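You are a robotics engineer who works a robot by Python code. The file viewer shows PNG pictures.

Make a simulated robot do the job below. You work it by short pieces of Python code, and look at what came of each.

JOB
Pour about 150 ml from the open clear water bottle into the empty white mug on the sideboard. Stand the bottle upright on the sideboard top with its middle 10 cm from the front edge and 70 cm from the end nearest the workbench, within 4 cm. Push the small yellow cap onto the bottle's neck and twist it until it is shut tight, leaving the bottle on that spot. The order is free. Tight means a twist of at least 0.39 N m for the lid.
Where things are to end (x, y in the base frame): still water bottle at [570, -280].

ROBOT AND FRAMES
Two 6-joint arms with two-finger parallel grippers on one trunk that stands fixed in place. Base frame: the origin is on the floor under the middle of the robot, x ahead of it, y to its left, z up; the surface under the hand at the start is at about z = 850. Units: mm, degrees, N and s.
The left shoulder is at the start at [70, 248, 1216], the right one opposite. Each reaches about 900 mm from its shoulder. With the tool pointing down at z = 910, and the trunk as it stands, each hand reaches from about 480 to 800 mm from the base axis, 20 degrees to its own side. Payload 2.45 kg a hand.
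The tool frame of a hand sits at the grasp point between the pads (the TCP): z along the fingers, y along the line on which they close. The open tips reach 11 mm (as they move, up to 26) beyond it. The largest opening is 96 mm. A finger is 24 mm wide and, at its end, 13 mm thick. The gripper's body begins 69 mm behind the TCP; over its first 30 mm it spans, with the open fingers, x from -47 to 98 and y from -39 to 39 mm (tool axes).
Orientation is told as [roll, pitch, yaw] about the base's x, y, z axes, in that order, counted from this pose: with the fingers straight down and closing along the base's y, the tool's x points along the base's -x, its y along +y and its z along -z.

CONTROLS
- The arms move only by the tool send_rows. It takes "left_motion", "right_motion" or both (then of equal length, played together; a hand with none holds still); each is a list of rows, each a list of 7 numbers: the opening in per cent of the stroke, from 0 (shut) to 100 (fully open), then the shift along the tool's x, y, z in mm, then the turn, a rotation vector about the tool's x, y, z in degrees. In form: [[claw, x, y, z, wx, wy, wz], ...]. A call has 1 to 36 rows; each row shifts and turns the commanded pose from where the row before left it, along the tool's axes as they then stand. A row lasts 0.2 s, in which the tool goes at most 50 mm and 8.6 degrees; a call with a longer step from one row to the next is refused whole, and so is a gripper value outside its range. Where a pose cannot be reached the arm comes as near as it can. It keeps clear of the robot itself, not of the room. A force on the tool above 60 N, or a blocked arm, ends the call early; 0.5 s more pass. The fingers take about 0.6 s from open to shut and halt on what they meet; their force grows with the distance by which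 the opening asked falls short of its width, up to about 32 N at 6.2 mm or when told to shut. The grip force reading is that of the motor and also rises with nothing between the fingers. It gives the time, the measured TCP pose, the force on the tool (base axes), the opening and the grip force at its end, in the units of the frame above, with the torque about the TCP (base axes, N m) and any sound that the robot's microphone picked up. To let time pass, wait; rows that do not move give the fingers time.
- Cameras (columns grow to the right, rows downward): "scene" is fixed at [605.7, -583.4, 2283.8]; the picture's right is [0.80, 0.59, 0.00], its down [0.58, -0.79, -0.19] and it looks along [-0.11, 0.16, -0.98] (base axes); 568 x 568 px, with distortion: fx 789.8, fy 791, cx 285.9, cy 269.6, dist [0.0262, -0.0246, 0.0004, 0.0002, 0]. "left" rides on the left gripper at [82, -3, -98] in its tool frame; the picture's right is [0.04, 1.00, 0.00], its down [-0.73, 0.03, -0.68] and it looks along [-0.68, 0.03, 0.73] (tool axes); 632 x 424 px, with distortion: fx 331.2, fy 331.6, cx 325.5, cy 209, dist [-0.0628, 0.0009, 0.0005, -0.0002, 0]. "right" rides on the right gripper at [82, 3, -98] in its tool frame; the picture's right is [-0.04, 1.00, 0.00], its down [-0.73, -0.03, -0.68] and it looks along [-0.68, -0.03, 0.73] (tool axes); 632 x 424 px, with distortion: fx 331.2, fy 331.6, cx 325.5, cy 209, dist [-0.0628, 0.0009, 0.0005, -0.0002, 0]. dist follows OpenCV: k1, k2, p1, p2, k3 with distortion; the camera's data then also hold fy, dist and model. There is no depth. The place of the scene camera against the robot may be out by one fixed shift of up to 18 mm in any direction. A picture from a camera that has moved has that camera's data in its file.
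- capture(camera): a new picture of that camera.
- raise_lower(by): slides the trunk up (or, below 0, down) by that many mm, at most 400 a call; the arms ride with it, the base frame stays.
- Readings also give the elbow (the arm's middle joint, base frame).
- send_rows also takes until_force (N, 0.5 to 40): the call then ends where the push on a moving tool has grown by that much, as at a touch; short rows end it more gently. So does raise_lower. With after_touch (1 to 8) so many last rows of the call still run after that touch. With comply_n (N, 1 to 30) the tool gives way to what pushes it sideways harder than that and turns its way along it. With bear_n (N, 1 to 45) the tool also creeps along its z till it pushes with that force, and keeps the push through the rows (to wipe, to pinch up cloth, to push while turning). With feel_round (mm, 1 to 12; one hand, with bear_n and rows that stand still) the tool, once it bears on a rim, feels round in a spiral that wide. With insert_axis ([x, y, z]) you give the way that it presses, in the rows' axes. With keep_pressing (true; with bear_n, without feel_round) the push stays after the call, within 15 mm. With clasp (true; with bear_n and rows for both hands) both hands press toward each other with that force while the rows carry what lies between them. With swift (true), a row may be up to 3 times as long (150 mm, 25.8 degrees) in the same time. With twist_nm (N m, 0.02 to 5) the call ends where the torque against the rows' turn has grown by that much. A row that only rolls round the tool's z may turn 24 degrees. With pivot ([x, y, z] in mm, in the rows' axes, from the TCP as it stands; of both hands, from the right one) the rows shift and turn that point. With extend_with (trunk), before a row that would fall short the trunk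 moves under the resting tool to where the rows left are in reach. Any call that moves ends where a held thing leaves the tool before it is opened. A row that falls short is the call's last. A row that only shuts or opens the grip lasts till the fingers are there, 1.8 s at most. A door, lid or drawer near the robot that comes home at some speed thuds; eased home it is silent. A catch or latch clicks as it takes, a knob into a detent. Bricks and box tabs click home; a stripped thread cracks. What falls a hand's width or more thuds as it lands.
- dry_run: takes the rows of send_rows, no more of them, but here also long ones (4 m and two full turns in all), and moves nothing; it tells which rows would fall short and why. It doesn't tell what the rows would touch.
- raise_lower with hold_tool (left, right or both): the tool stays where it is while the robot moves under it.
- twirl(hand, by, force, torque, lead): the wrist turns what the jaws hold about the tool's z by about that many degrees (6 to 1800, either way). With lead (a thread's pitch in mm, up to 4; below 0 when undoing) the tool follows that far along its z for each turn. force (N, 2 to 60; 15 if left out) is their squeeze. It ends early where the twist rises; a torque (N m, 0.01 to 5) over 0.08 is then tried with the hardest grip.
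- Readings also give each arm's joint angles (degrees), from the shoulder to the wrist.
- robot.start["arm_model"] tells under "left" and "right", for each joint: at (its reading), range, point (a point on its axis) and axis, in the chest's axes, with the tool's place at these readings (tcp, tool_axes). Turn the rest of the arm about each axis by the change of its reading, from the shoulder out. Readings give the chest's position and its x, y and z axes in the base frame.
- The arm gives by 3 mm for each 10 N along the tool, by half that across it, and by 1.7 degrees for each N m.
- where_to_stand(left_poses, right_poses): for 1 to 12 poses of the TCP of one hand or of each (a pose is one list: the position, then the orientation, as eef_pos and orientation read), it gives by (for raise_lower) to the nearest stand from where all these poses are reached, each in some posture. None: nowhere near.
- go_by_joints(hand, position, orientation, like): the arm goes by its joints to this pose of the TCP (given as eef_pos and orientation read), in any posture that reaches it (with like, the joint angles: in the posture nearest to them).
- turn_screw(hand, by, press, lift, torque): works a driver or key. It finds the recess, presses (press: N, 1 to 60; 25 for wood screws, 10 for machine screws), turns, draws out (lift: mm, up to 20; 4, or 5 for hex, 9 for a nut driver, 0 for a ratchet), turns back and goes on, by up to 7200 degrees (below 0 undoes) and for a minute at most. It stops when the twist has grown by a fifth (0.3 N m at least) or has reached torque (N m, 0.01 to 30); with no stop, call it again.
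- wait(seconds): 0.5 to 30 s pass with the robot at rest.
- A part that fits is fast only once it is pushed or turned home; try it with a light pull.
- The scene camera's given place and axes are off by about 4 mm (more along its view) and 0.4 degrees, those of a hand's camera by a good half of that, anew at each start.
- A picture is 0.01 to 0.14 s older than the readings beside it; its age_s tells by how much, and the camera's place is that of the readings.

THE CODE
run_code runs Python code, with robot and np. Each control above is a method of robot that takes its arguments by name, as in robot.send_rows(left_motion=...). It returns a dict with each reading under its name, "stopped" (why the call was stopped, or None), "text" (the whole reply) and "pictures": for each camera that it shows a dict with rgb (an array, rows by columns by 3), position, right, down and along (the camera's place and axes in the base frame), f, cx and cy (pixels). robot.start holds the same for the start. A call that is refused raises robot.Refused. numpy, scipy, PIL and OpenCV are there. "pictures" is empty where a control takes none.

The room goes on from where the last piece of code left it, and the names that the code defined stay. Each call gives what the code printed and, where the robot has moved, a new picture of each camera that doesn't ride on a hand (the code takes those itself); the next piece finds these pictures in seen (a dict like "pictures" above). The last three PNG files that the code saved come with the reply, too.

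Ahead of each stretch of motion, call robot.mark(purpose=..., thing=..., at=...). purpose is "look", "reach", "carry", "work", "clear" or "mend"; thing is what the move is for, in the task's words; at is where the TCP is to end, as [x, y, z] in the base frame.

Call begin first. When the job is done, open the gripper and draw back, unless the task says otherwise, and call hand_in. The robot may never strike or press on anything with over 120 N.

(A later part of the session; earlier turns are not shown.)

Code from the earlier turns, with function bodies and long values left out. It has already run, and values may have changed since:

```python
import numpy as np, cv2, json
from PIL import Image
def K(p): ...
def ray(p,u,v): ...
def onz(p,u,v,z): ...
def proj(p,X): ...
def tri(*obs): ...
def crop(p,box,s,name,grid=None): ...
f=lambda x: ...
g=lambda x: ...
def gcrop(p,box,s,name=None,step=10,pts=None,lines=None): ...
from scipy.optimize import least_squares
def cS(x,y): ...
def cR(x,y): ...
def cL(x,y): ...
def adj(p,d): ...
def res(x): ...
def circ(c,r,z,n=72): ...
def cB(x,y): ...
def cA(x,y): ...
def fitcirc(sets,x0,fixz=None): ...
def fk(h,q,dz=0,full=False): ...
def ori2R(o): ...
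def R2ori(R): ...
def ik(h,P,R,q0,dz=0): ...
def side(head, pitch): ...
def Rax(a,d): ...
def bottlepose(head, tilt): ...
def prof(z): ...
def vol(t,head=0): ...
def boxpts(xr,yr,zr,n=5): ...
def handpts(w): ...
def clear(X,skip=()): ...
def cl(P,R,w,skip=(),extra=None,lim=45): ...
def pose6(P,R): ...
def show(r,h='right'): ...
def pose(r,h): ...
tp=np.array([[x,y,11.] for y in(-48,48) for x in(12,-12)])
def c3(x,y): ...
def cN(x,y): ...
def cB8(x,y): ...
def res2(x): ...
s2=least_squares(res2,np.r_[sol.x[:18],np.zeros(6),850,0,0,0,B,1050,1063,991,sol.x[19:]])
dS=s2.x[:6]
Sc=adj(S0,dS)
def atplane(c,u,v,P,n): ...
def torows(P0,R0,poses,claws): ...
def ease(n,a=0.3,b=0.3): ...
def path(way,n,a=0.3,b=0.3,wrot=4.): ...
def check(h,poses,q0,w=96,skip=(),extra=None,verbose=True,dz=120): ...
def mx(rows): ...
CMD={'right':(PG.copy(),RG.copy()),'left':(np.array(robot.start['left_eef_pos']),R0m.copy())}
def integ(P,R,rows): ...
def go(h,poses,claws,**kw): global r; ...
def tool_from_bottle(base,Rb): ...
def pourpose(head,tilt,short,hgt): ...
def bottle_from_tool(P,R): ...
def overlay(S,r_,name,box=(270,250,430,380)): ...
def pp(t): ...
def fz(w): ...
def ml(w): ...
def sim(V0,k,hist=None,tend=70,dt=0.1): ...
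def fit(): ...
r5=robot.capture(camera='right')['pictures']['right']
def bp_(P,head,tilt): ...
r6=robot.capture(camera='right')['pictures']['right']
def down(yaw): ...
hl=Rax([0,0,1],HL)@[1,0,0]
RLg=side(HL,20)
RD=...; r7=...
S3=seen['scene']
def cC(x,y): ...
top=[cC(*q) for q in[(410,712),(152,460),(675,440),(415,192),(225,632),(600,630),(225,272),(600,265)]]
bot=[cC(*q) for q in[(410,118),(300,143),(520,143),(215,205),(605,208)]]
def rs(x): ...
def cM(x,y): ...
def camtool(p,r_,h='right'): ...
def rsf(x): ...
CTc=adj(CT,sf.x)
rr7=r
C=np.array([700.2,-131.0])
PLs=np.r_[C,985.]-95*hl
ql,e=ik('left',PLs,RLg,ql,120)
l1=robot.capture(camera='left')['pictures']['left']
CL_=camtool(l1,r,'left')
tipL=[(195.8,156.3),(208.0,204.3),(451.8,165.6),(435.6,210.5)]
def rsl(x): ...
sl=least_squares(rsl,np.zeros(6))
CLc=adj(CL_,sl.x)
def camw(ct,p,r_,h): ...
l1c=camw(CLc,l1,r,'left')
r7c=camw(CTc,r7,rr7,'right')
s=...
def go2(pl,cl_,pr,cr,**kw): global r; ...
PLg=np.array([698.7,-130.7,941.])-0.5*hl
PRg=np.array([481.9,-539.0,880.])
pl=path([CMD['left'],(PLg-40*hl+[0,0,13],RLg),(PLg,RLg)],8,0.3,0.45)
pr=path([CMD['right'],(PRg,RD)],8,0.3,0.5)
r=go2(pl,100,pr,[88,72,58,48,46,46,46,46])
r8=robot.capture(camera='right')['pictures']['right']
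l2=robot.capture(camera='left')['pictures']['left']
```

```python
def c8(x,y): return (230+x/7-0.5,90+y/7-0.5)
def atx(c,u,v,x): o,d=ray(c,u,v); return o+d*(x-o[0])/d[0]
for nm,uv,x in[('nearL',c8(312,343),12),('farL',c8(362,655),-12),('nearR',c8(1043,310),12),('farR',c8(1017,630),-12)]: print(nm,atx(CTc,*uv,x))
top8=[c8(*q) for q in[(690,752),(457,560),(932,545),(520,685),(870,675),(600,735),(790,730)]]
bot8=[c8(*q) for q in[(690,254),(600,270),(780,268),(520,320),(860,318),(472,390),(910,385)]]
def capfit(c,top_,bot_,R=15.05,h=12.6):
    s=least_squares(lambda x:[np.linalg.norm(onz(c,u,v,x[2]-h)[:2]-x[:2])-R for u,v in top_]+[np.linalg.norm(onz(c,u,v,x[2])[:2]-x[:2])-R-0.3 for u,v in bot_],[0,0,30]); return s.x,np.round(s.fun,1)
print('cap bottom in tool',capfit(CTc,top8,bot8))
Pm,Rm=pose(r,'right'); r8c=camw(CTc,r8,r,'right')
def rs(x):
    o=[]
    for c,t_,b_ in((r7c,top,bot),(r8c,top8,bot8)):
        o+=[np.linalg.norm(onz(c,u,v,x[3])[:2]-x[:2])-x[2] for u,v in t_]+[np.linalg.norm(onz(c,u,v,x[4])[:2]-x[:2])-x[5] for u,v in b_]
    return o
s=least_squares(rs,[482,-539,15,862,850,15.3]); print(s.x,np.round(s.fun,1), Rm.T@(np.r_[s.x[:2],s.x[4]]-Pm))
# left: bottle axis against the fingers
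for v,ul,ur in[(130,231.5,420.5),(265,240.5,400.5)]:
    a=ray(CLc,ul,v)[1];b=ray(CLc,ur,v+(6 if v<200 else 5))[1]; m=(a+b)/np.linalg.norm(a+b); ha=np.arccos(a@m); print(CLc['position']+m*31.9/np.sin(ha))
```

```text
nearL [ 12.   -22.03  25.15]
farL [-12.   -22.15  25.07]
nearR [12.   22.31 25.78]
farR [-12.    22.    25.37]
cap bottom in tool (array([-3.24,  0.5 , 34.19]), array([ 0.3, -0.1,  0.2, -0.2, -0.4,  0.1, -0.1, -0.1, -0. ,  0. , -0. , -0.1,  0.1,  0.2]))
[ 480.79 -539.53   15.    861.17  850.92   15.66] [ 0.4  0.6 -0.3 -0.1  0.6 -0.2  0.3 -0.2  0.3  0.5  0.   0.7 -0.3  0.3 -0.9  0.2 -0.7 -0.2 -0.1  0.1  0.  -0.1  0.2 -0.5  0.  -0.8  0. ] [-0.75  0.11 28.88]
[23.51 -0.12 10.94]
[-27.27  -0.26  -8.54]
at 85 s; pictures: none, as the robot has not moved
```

```python
w5={'right_eef_pos':[609.6,-309.9,954.7],'right_orientation':[80.0,-16.5,-93.6]}
w6={'right_eef_pos':[698.8,-129.7,954.2],'right_orientation':[-0.1,-60.0,0.1]}
r5c=camw(CTc,r5,w5,'right'); r6c=camw(CTc,r6,w6,'right')
def blob(p,box):
    a=p['rgb'][box[1]:box[3],box[0]:box[2]].astype(float); m=cv2.GaussianBlur(a[...,2]-a[...,0],(0,0),1.0); m=m-np.median(m); m=np.where(m>0.5*m.max(),m,0)
    yy,xx=np.mgrid[box[1]:box[3],box[0]:box[2]]; return (m*xx).sum()/m.sum(),(m*yy).sum()/m.sum()
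b5=blob(r5,(60,195,105,245)); b7=blob(r7,(30,60,60,95)); bs=blob(S3,(349,321,366,337)); print(b5,b7,bs)
print(tri((r5c,*b5),(r7c,*b7)),tri((r5,*b5),(r7,*b7)),tri((r5c,*b5),(Sc,*bs)))
gcrop(r6,(120,5,250,90),9,'a.png',pts=proj(r6c,s2.x[33:].reshape(-1,3)[3:7]))
gcrop(r8,(290,110,366,205),11,'b.png',pts=np.vstack([proj(CTc,circ((-0.9,0.4),15.4,29.8)),proj(CTc,circ((-0.9,0.4),14.6,17.8))]))
```

```text
(np.float64(83.31903905093347), np.float64(221.44381849192348)) (np.float64(50.04013232247134), np.float64(76.91174823845108)) (np.float64(356.6806800203632), np.float64(327.9820748018103))
(array([ 593.31, -357.31,  849.6 ]), [np.float64(0.8686095636765423), np.float64(0.8686095636764818)]) (array([ 591.25, -356.63,  851.83]), [np.float64(2.746776997623109), np.float64(2.746776997622937)]) (array([ 593.89, -357.59,  849.67]), [np.float64(0.4088113180499364), np.float64(0.4088113180498242)])
at 85 s; pictures: a.png, b.png
```

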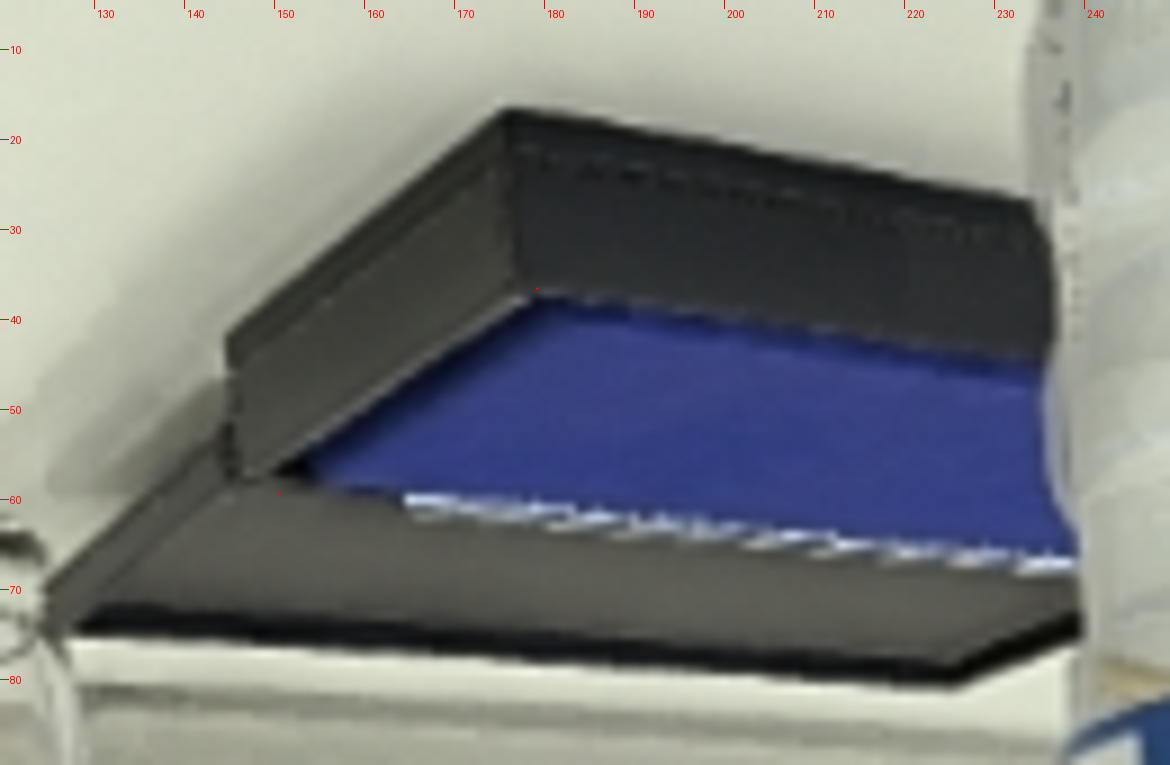

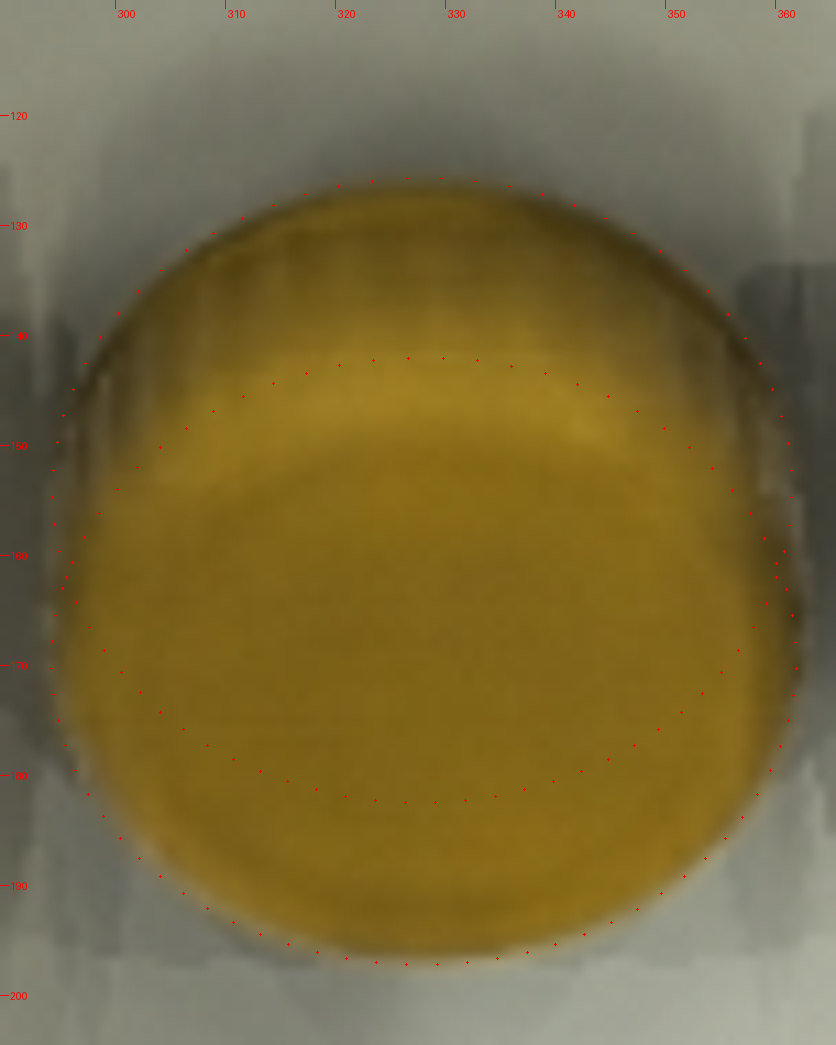

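```python
PRg2=CMD['right'][0]+RD@np.array([-1.0,0.4,1.8])
pl=[CMD['left']]*7; pr=[((CMD['right'][0]+PRg2)/2,RD)]+[(PRg2,RD)]*6
CLL=57
r=go2(pl,[88,76,68,CLL,CLL,CLL,CLL],pr,[42,38,33,20,10,10,10]); print(r['right_mean force'],r['left_mean force'])
r9=robot.capture(camera='right')['pictures']['right']; gcrop(r9,(230,90,420,250),7,'a.png')
l3=robot.capture(camera='left')['pictures']['left']; gcrop(l3,(0,0,632,424),2,'b.png',step=50)
S4=robot.capture(camera='scene')['pictures']['scene']; gcrop(S4,(450,215,530,295),10,'neck.png',pts=proj(adj(S4,dS),np.vstack([circ(C,15.6,1050,24),circ(C,31,855,24)])))
```

```text
(7, np.float64(0.0), np.float64(0.0)) (7, np.float64(1.0), np.float64(0.0))
t 86.7 stopped None
left {'eef_pos': [699.0, -128.8, 941.5], 'orientation': [-0.1, -69.7, -61.8], 'contact_force': [0.3, 1.0, 2.5], 'mean force': [0.12, 0.27, 1.38], 'ft_torque': [-0.05, -0.02, -0.01], 'grip_width': 60.0, 'grasp_force': 23.6, 'joint angles': [81.6, -19.6, 0.0, 47.3, -59.8, 45.4, 29.7], 'elbow': [415.8, 122.5, 1253.3]}
right {'eef_pos': [480.3, -539.4, 878.5], 'orientation': [0.1, -0.2, 150.3], 'contact_force': [-0.4, -0.6, -0.2], 'mean force': [-0.1, -0.06, -0.23], 'ft_torque': [-0.02, 0.0, 0.0], 'grip_width': 31.5, 'grasp_force': 30.3, 'joint angles': [103.7, 40.6, 0.0, 83.2, -27.6, -19.4, -163.7], 'elbow': [354.3, -491.2, 1374.6]}
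chest [6.4, -3.0, 1334.6]
[-0.1, -0.06, -0.23] [0.12, 0.27, 1.38]
at 87 s; pictures: scene, a.png, b.png, neck.png
```

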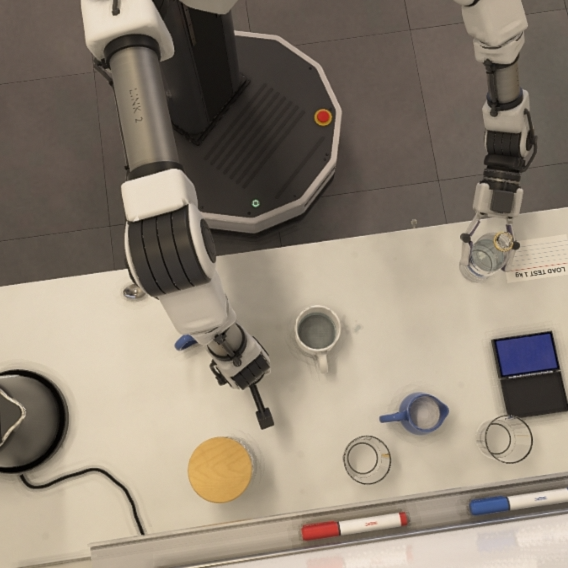

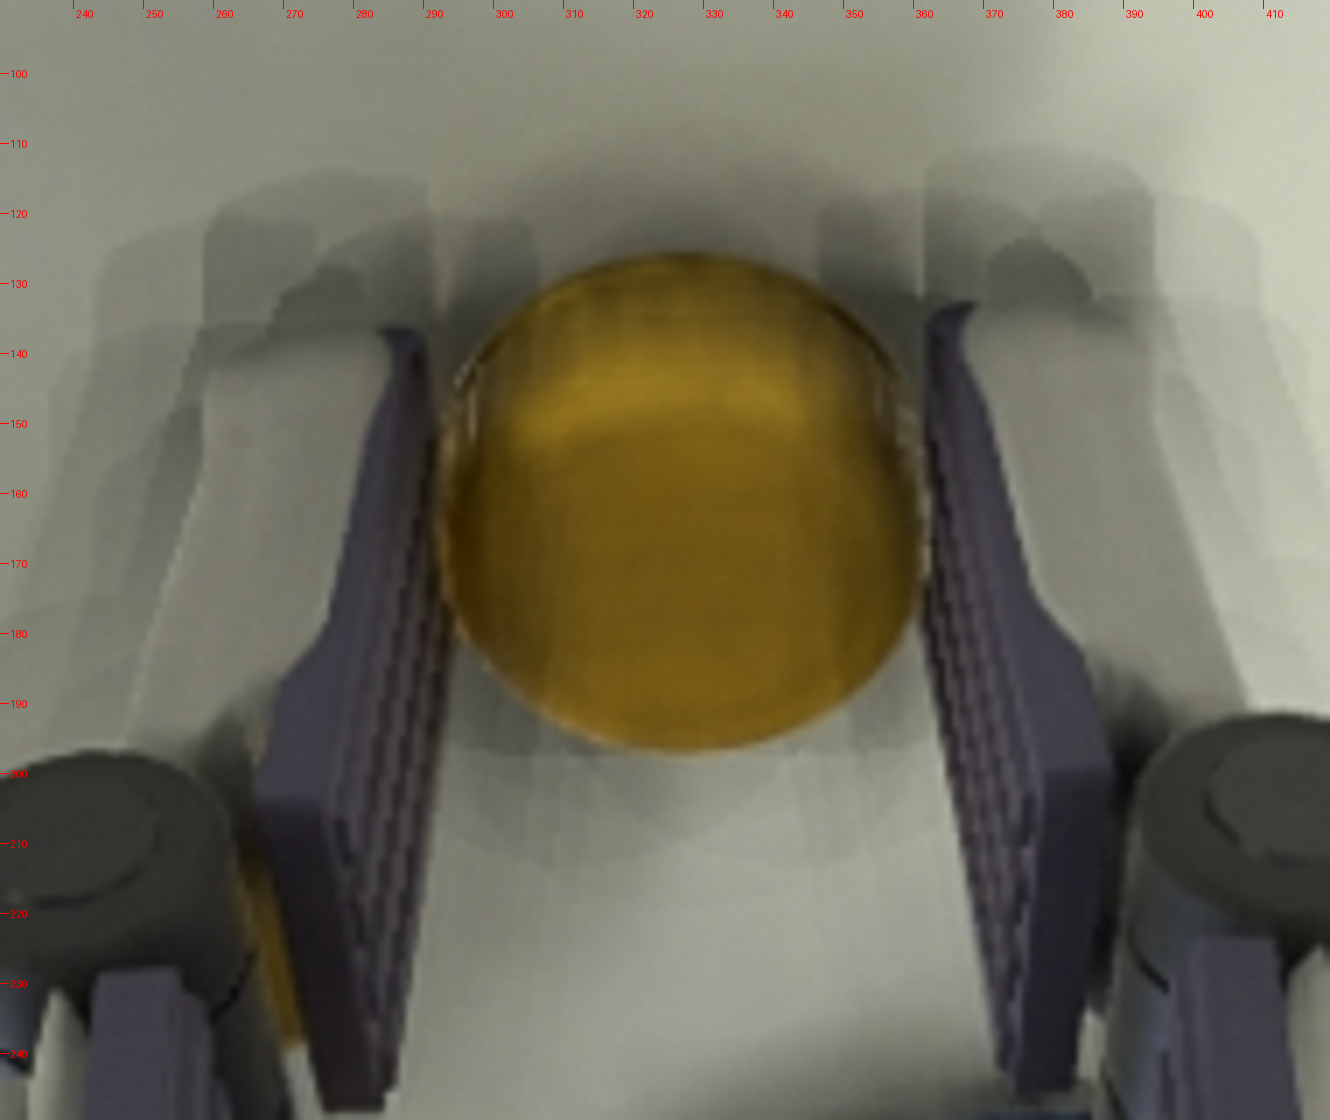

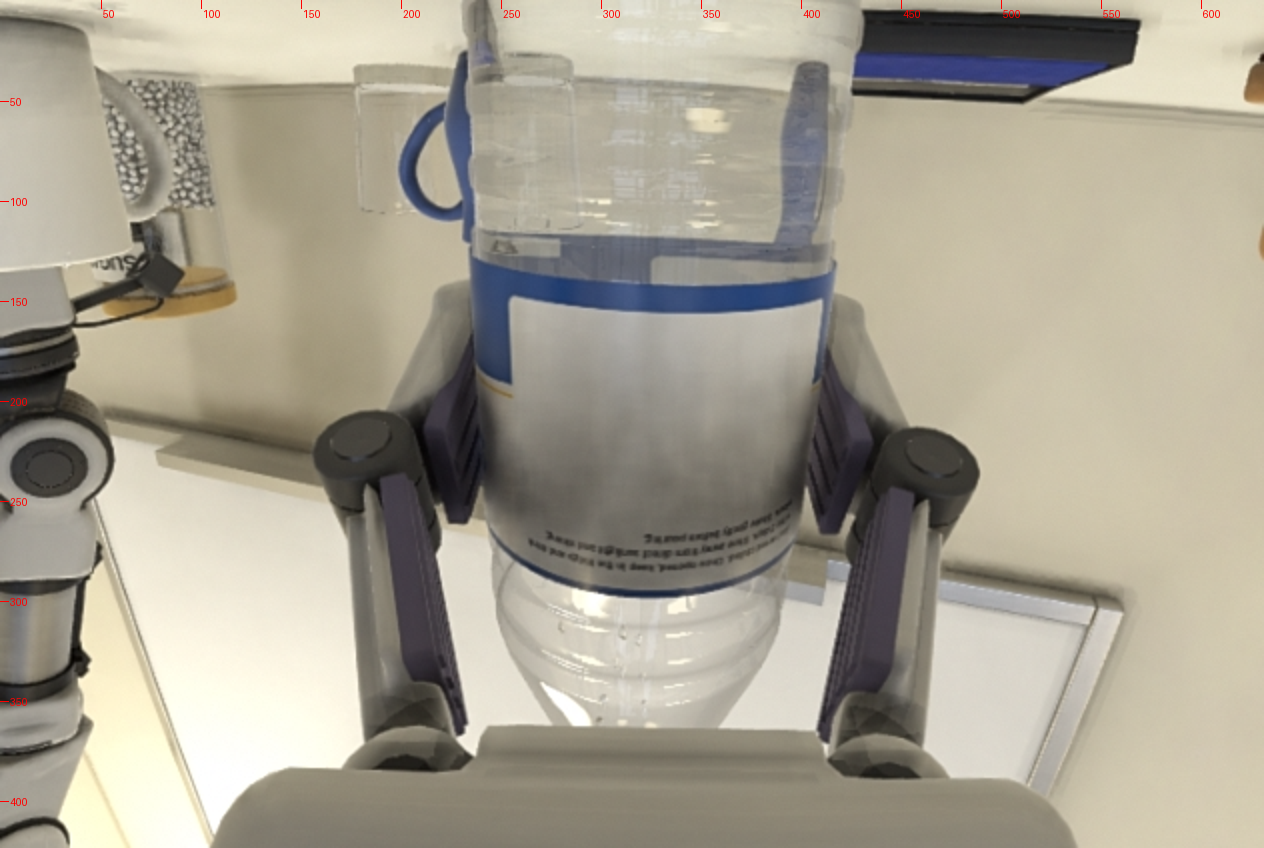

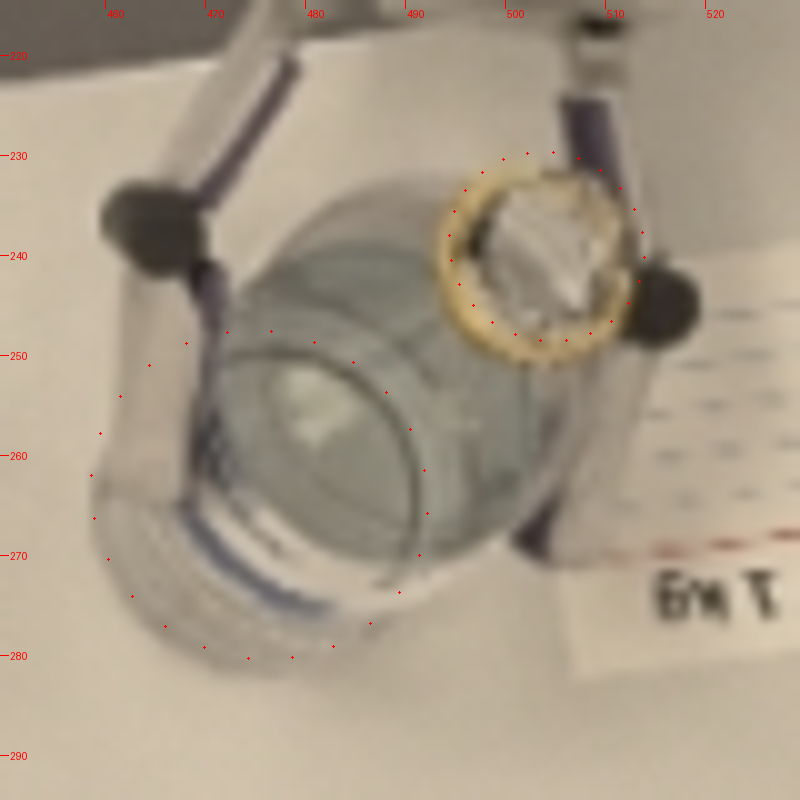

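```python
CLR=10
YW=170.
PA=np.r_[C,1122.]
P0_=CMD['right'][0]
way=[(P0_,RD),(P0_+[2,6,70],RD),(np.array([525,-455,1050.]),down(153)),(np.array([640,-245,1128.]),down(164)),(PA,down(YW))]
ps=path(way,19,0.25,0.35)
check('right',ps,r['right_joint angles'],w=31,skip=('cap',))
print(robot.dry_run(right_motion=torows(*CMD['right'],ps,CLR))['text'])
```

```text
[ 481. -539.  889.] [ 106.   42.    0.   84.  -31.  -20. -161.] dq 3 err 0.0 {'blue': 13, 'bhandle': 34, 'jar': 13, 'table': 14}
[ 481. -538.  910.] [ 110.   43.    0.   87.  -38.  -22. -156.] dq 7 err 0.0 {'blue': 31, 'jar': 14, 'table': 35}
[ 482. -534.  939.] [ 115.   45.    0.   90.  -44.  -25. -150.] dq 7 err 0.0 {'blue': 43, 'jar': 18}
[ 486. -526.  970.] [ 121.   45.    0.   93.  -49.  -29. -146.] dq 6 err 0.0 {'jar': 26}
[ 497. -506. 1003.] [ 125.   43.    0.   96.  -49.  -31. -144.] dq 5 err 0.0 {}
[ 512. -478. 1032.] [ 128.   39.    0.   97.  -46.  -33. -144.] dq 4 err 0.0 {}
[ 527. -451. 1053.] [ 129.   34.    0.   98.  -40.  -33. -145.] dq 6 err 0.0 {}
[ 542. -423. 1070.] [ 130.   28.    0.   97.  -34.  -34. -148.] dq 6 err 0.0 {}
[ 559. -393. 1087.] [ 130.   23.    0.   96.  -26.  -35. -152.] dq 7 err 0.0 {}
[ 577. -361. 1102.] [ 130.   17.    0.   94.  -19.  -36. -156.] dq 8 err 0.0 {}
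[ 595. -327. 1114.] [ 130.   11.    0.   91.  -12.  -39. -159.] dq 7 err 0.0 {}
[ 614. -293. 1123.] [ 129.    6.    0.   87.   -6.  -41. -162.] dq 6 err 0.0 {}
[ 632. -260. 1127.] [ 127.    1.    0.   83.   -1.  -44. -163.] dq 5 err 0.0 {}
[ 649. -228. 1128.] [ 125.   -3.    0.   78.    2.  -47. -164.] dq 5 err 0.0 {}
[ 665. -198. 1128.] [ 123.   -6.    0.   72.    4.  -50. -164.] dq 5 err 0.0 {}
[ 678. -172. 1126.] [ 120.   -8.    0.   67.    5.  -53. -164.] dq 5 err 0.0 {'neck': 39}
[ 689. -152. 1125.] [ 118.  -10.    0.   62.    6.  -56. -163.] dq 5 err 0.0 {'neck': 38}
[ 697. -138. 1123.] [ 116.  -11.    0.   58.    6.  -58. -163.] dq 4 err 0.0 {'neck': 36}
[ 700. -131. 1122.] [ 115.  -12.    0.   56.    6.  -59. -162.] dq 2 err 0.0 {'neck': 35}
every row is in reach
at 87 s; pictures: scene
```

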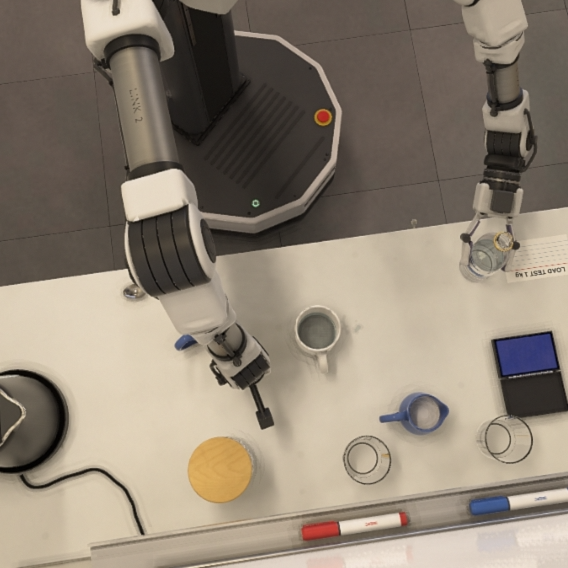

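```python
robot.mark(purpose='carry',thing='small yellow cap',at=[700,-131,1085])
r=go('right',ps,CLR); rr10=r
r10=robot.capture(camera='right')['pictures']['right']; gcrop(r10,(0,0,632,424),2,'a.png',step=50)
r10c=camw(CTc,r10,r,'right')
gcrop(r10,(280,60,380,200),9,'b.png',pts=np.vstack([proj(r10c,circ(C,12.3,1062)),proj(r10c,circ(C,15.6,1051.7))]))
l4=robot.capture(camera='left')['pictures']['left']
```

```text
(19, np.float64(42.3), np.float64(1.9))
t 91.0 stopped None
right {'eef_pos': [699.7, -131.0, 1123.3], 'orientation': [0.0, 0.1, 169.7], 'contact_force': [0.1, 1.0, -0.2], 'ft_torque': [0.0, 0.0, 0.01], 'grip_width': 31.5, 'grasp_force': 30.2, 'joint angles': [115.7, -11.9, 0.0, 56.4, 5.9, -58.6, -162.0], 'elbow': [412.8, -172.5, 1466.2]}
chest [7.4, -0.7, 1335.4]
cmd [ 700.2 -131.  1122. ] [  0.   0. 170.]
at 91 s; pictures: scene, a.png, b.png
```

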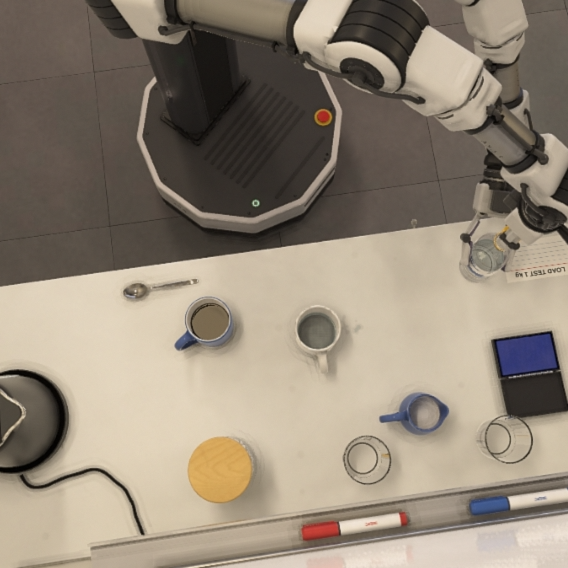

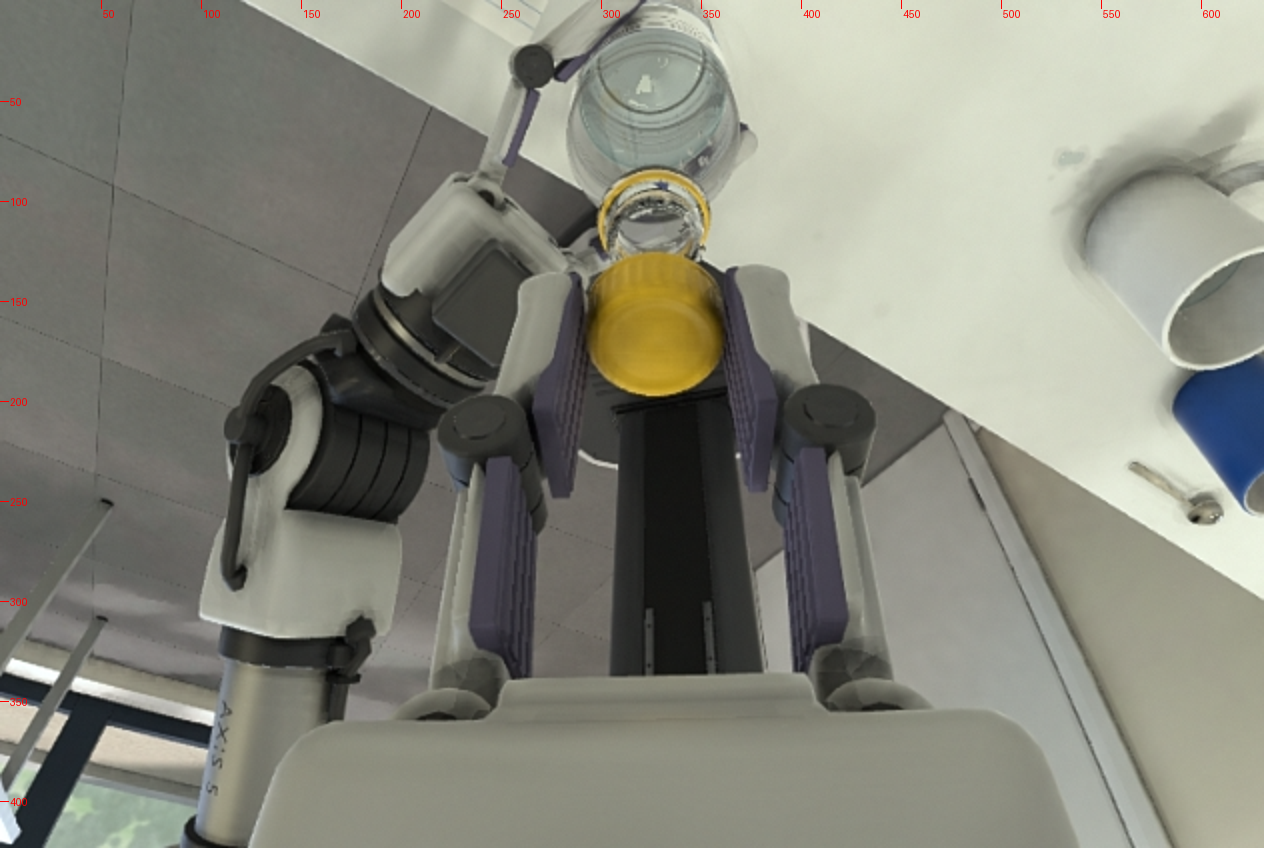

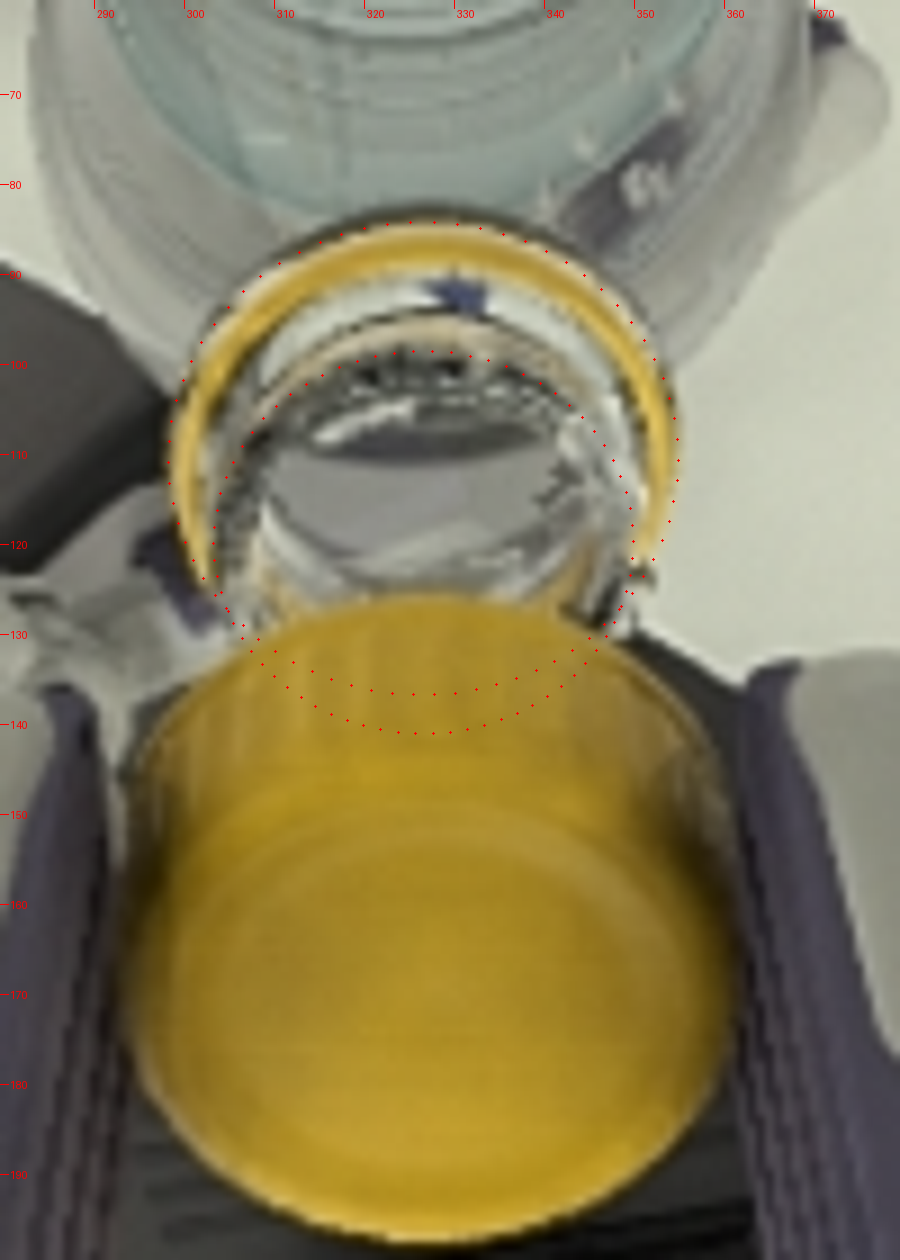

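```python
def c10(x,y): return (280+x/9-0.5,60+y/9-0.5)
Pm,Rm=pose(r,'right')
ringN=[c10(*q) for q in[(430,222),(330,243),(530,243),(250,295),(610,297)]]
ringSd=[c10(*q) for q in[(170,455),(680,450),(185,545),(668,530)]]
flange=[c10(*q) for q in[(430,203),(330,224),(530,224),(240,283),(620,283)]]
zt=lambda z:Pm[2]-z
def rs(x): return [np.linalg.norm(onz(CTc,u,v,zt(1047))[:2]-x[:2])-x[2] for u,v in ringN]+[np.linalg.norm(onz(CTc,u,v,zt(1050.5))[:2]-x[:2])-x[2] for u,v in ringSd]+[np.linalg.norm(onz(CTc,u,v,zt(1045.8))[:2]-x[:2])-x[2]-0.6 for u,v in flange]
s=least_squares(rs,[0,0,15.6]); print('neck in tool',s.x,np.round(s.fun,1)); NK=s.x[:2]
topc_=[c10(*q) for q in[(430,1245),(330,1230),(530,1228),(220,1170),(640,1168),(145,1070),(715,1070)]]
botc_=[c10(*q) for q in[(430,593),(330,608),(530,605),(230,658),(625,652),(150,740),(705,735)]]
for zb in(27.5,28.7,30):
    s=least_squares(lambda x:[np.linalg.norm(onz(CTc,u,v,zb-11.8)[:2]-x[:2])-x[2]+0.6 for u,v in topc_]+[np.linalg.norm(onz(CTc,u,v,zb)[:2]-x[:2])-x[2] for u,v in botc_],[0,0,15]); print(zb,'cap in tool',s.x,np.round(s.fun,1))
gcrop(l4,(230,250,420,400),5,'a.png')
```

```text
neck in tool [-1.57  0.03 15.63] [ 0.  -0.1  0.  -0.2  0.   0.3  0.2 -0.  -0.3  0.1 -0.1  0.1 -0.1  0.1]
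27.5 cap in tool [ 0.78  0.14 15.14] [ 0.3  0.2  0.1 -0.2 -0.2 -0.4 -0.3 -0.  -0.   0.1 -0.1  0.   0.2  0.2]
28.7 cap in tool [-0.06  0.11 15.31] [ 0.3  0.2  0.1 -0.2 -0.2 -0.4 -0.4 -0.  -0.   0.1 -0.1  0.   0.2  0.2]
30 cap in tool [-0.97  0.08 15.51] [ 0.4  0.2  0.1 -0.2 -0.2 -0.4 -0.4  0.  -0.   0.1 -0.1  0.   0.2  0.1]
at 91 s; pictures: a.png
```

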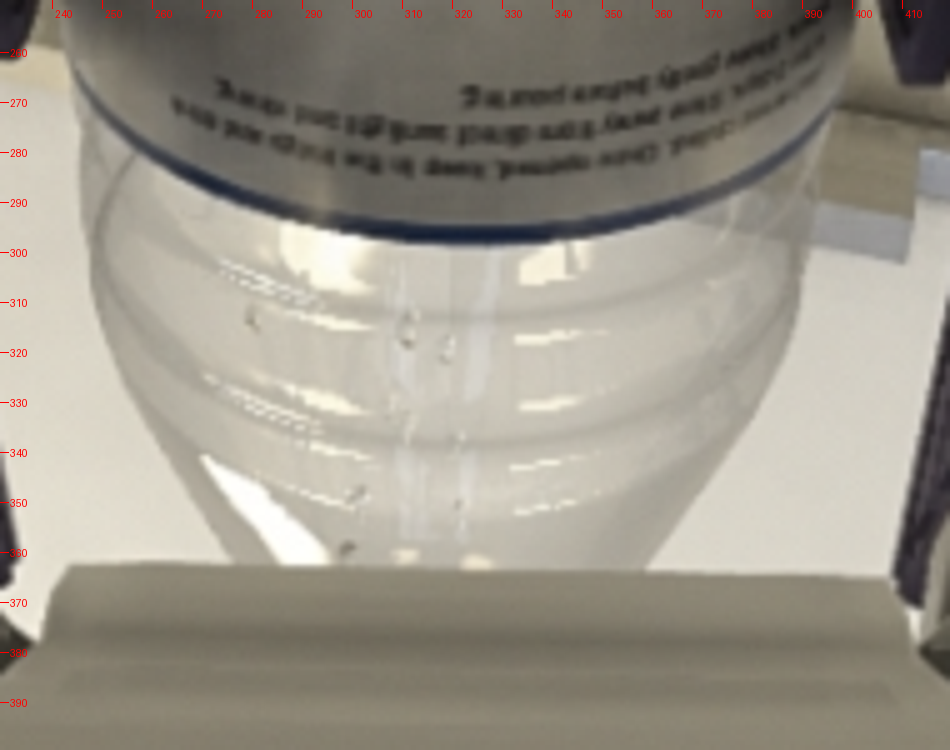

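```python
RY=down(YW); Pc=CMD['right'][0]; Pt=Pc+RY@np.array([-1.25,0,0]); Pt[2]=1093.5
ps=path([(Pc,RY),(Pt,RY)],4,0.3,0.5)
r=go('right',ps,CLR)
r11=robot.capture(camera='right')['pictures']['right']
if r['stopped'] is None:
    ps=[(Pt-[0,0,1.5*i],RY) for i in range(1,11)]
    r=go('right',ps,CLR,until_force=5.0); print(r['text'])
r12=robot.capture(camera='right')['pictures']['right']
a=gcrop(r11,(280,70,380,210),7); b=gcrop(r12,(280,70,380,210),7); im=Image.new('RGB',(1400,980)); im.paste(a,(0,0)); im.paste(b,(700,0)); im.save('a.png')
```

```text
(4, np.float64(9.6), np.float64(0.0))
t 92.9 stopped None
right {'eef_pos': [698.9, -132.2, 1093.1], 'orientation': [0.1, -0.1, 170.1], 'contact_force': [-0.4, -0.2, 0.3], 'ft_torque': [0.0, 0.0, 0.0], 'grip_width': 31.5, 'grasp_force': 30.9, 'joint angles': [113.2, -11.9, 0.0, 56.9, 5.6, -55.8, -162.3], 'elbow': [417.7, -170.0, 1452.0]}
chest [7.5, -0.7, 1335.4]
cmd [ 698.97 -130.78 1093.5 ] [  0.   0. 170.]
(10, np.float64(1.5), np.float64(0.0))
t 94.4 stopped stopped in row 5 (right hand): the force on the tool changed by as much as was asked; the commanded pose now lies on the row's line, as far along as the tool got
right {'eef_pos': [699.1, -130.1, 1090.7], 'orientation': [0.1, 0.0, 170.0], 'contact_force': [-0.2, 0.0, 0.8], 'ft_torque': [0.01, -0.03, 0.0], 'grip_width': 31.5, 'grasp_force': 30.5, 'joint angles': [112.9, -11.8, 0.0, 56.7, 5.5, -55.7, -162.3], 'elbow': [420.3, -169.0, 1452.4]}
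chest [7.3, -0.7, 1335.4]
cmd [ 699.1 -130.1 1090.7] [  0.1   0.  170. ]
t: 94.4
left_eef_pos: [699.0, -128.8, 941.5]
left_orientation: [-0.1, -69.7, -61.8]
left_contact_force: [-0.6, -1.1, 2.7]
left_ft_torque: [-0.04, -0.02, -0.01]
left_grip_width: 59.6
left_grasp_force: 23.7
left_joint angles: [81.6, -19.8, 0.0, 47.3, -59.7, 45.3, 29.6]
left_elbow: [416.6, 122.4, 1247.8]
right_eef_pos: [699.1, -130.1, 1090.7]
right_orientation: [0.1, 0.0, 170.0]
right_contact_force: [-0.2, 0.0, 0.8]
right_ft_torque: [0.01, -0.03, 0.0]
right_grip_width: 31.5
right_grasp_force: 30.5
right_joint angles: [112.9, -11.8, 0.0, 56.7, 5.5, -55.7, -162.3]
right_elbow: [420.3, -169.0, 1452.4]
right joints allow a turn about the tool's z of: [330.0, -10.0]
trunk travel left (down, up): [-820.0, 20.0]
chest position: [7.3, -0.7, 1335.4]
chest axes: [[1.0, 0.0, -0.0046], [0.0, 1.0, 0.0005], [0.0046, -0.0005, 1.0]]
stopped in row 5 (right hand): the force on the tool changed by as much as was asked; the commanded pose now lies on the row's line, as far along as the tool got
at 94 s; pictures: scene, a.png
```

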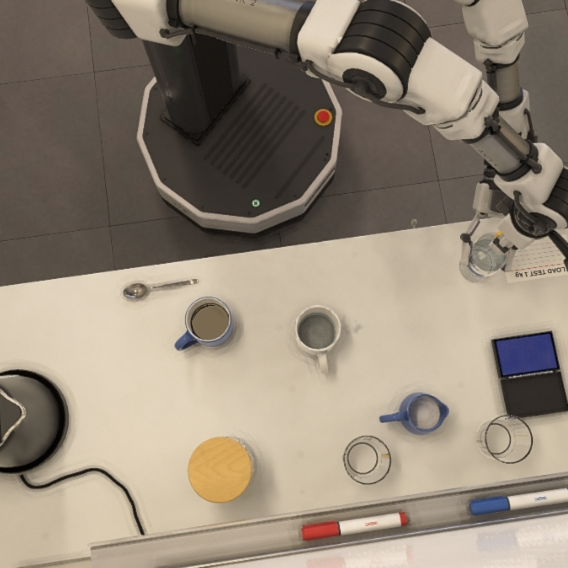

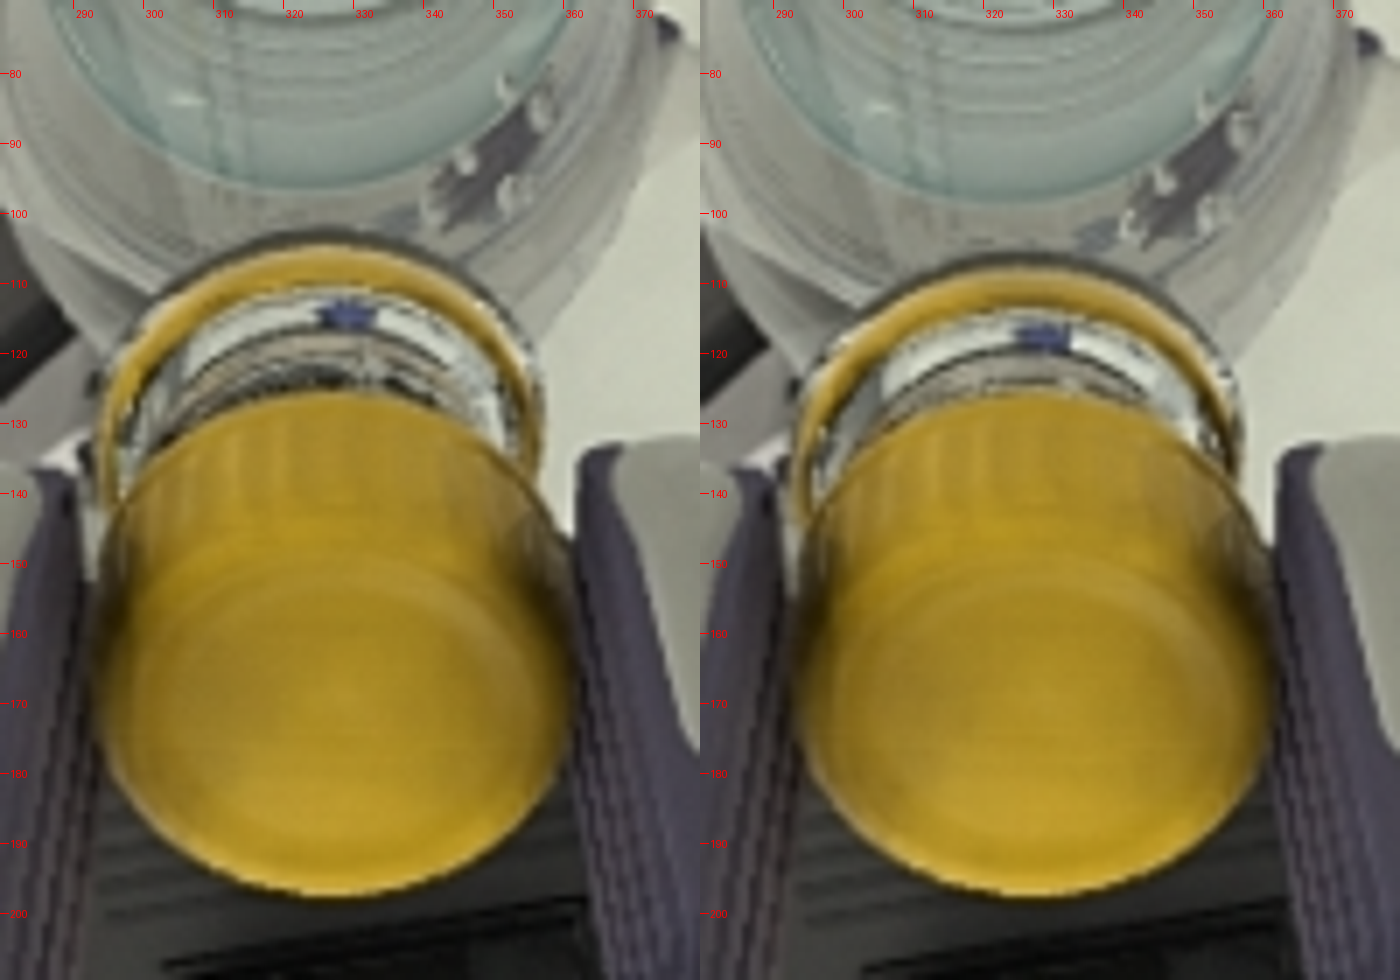

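```python
gcrop(r12,(283,95,371,205),11,'a.png',pts=np.vstack([proj(CTc,circ((0,0),15.6,1090.7-1047)),proj(CTc,circ((0,0),15.3,28.7))]))
def c12(x,y): return (280+(x-700)/7-0.5,70+y/7-0.5)
Pm,Rm=pose(r,'right')
rN=[c12(*q) for q in[(1020,267),(940,281),(1100,281),(865,325),(1172,325)]]
rS=[c12(*q) for q in[(793,480),(1243,465)]]
fl=[c12(*q) for q in[(1020,250),(940,264),(1100,264),(850,315),(1190,315)]]
for zz_ in(1089.7,1090.7,1091.7):
    s=least_squares(lambda x:[np.linalg.norm(onz(CTc,u,v,zz_-1047)[:2]-x[:2])-x[2] for u,v in rN]+[np.linalg.norm(onz(CTc,u,v,zz_-1050.5)[:2]-x[:2])-x[2] for u,v in rS]+[np.linalg.norm(onz(CTc,u,v,zz_-1045.8)[:2]-x[:2])-x[2]-0.6 for u,v in fl],[0,0,15.6]); print(zz_,s.x,np.round(s.fun,1))
```

```text
1089.7 [ 1.27 -0.8  15.34] [ 0.1 -0.   0.  -0.1 -0.2  0.  -0.   0.1 -0.  -0.   0.1  0.2]
1090.7 [ 0.69 -0.83 15.45] [ 0.1 -0.   0.  -0.1 -0.2  0.  -0.   0.1 -0.   0.   0.1  0.2]
1091.7 [ 0.11 -0.85 15.56] [ 0.  -0.   0.  -0.1 -0.2  0.  -0.   0.1 -0.   0.   0.1  0.2]
at 94 s; pictures: a.png
```

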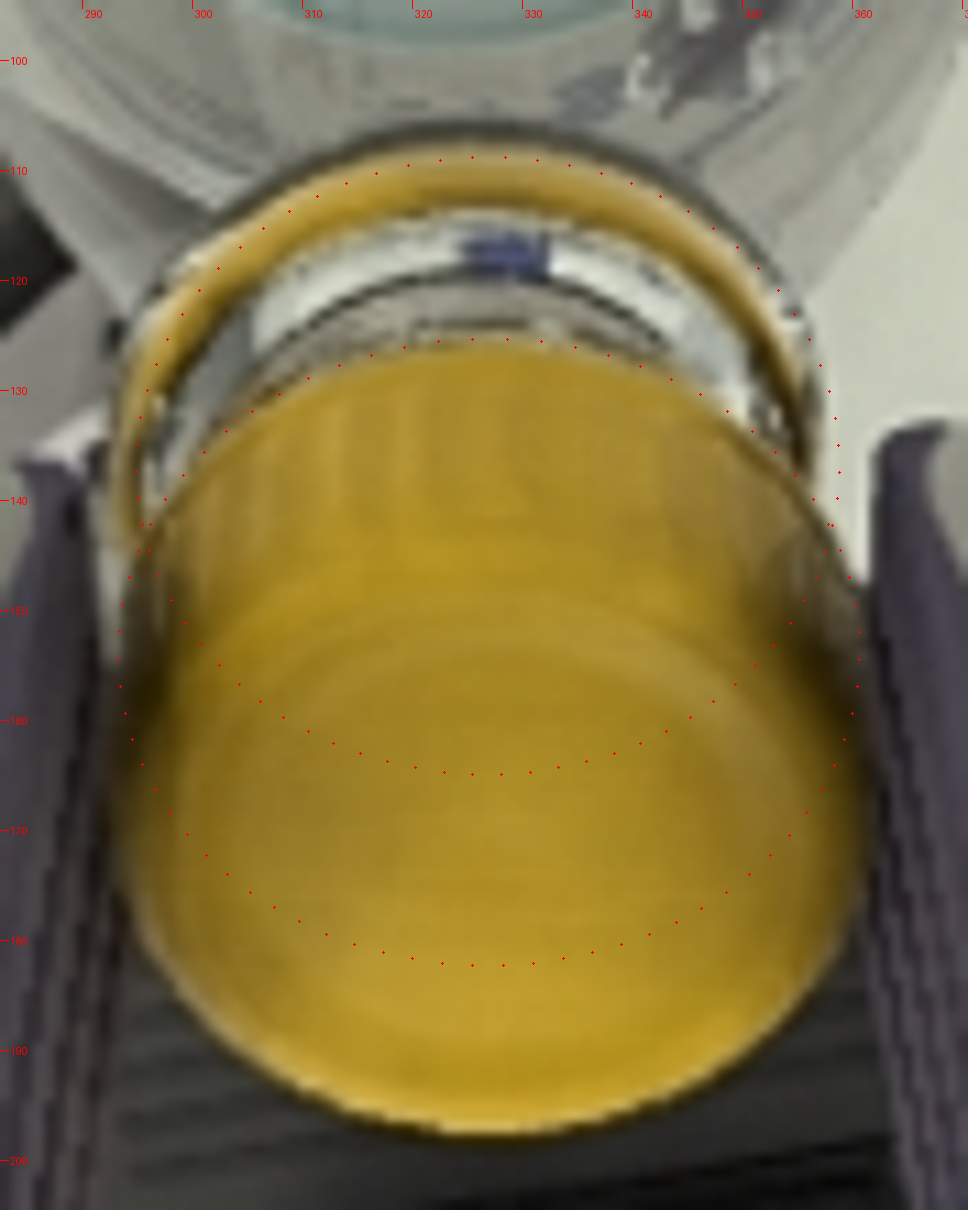

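```python
rows=[[CLR,0.4,-0.5,0,0,0,0],[CLR,0.4,-0.45,0,0,0,0],[CLR,0,0,0.3,0,0,0]]+[[CLR,0,0,1.2,0,0,0]]*9
r=robot.send_rows(right_motion=rows,until_force=8.0); show(r,'both'); print(r['text'].splitlines()[-1])
r13=robot.capture(camera='right')['pictures']['right']
gcrop(r13,(283,95,371,205),10,'a.png',pts=np.vstack([proj(CTc,circ((0,0),15.6,r['right_eef_pos'][2]-1047)),proj(CTc,circ((0,0),15.3,28.7))]))
```

```text
t 97.4 stopped stopped in row 12 (right hand): the force on the tool changed by as much as was asked; the commanded pose now lies on the row's line, as far along as the tool got
left {'eef_pos': [699.0, -128.2, 941.4], 'orientation': [-0.1, -69.6, -62.0], 'contact_force': [-0.8, 0.2, 3.1], 'ft_torque': [0.04, 0.0, 0.01], 'grip_width': 59.8, 'grasp_force': 23.8, 'joint angles': [81.7, -19.8, 0.0, 47.5, -59.7, 45.2, 29.6], 'elbow': [415.4, 120.1, 1255.2]}
right {'eef_pos': [700.2, -130.0, 1083.6], 'orientation': [0.1, 0.0, 170.0], 'contact_force': [-1.3, -0.9, -0.2], 'ft_torque': [-0.04, 0.01, -0.02], 'grip_width': 31.5, 'grasp_force': 30.5, 'joint angles': [112.0, -11.9, 0.0, 55.8, 5.2, -55.7, -162.0], 'elbow': [423.1, -170.6, 1446.1]}
chest [7.3, -0.5, 1335.3]
stopped in row 12 (right hand): the force on the tool changed by as much as was asked; the commanded pose now lies on the row's line, as far along as the tool got
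at 97 s; pictures: scene, a.png
```

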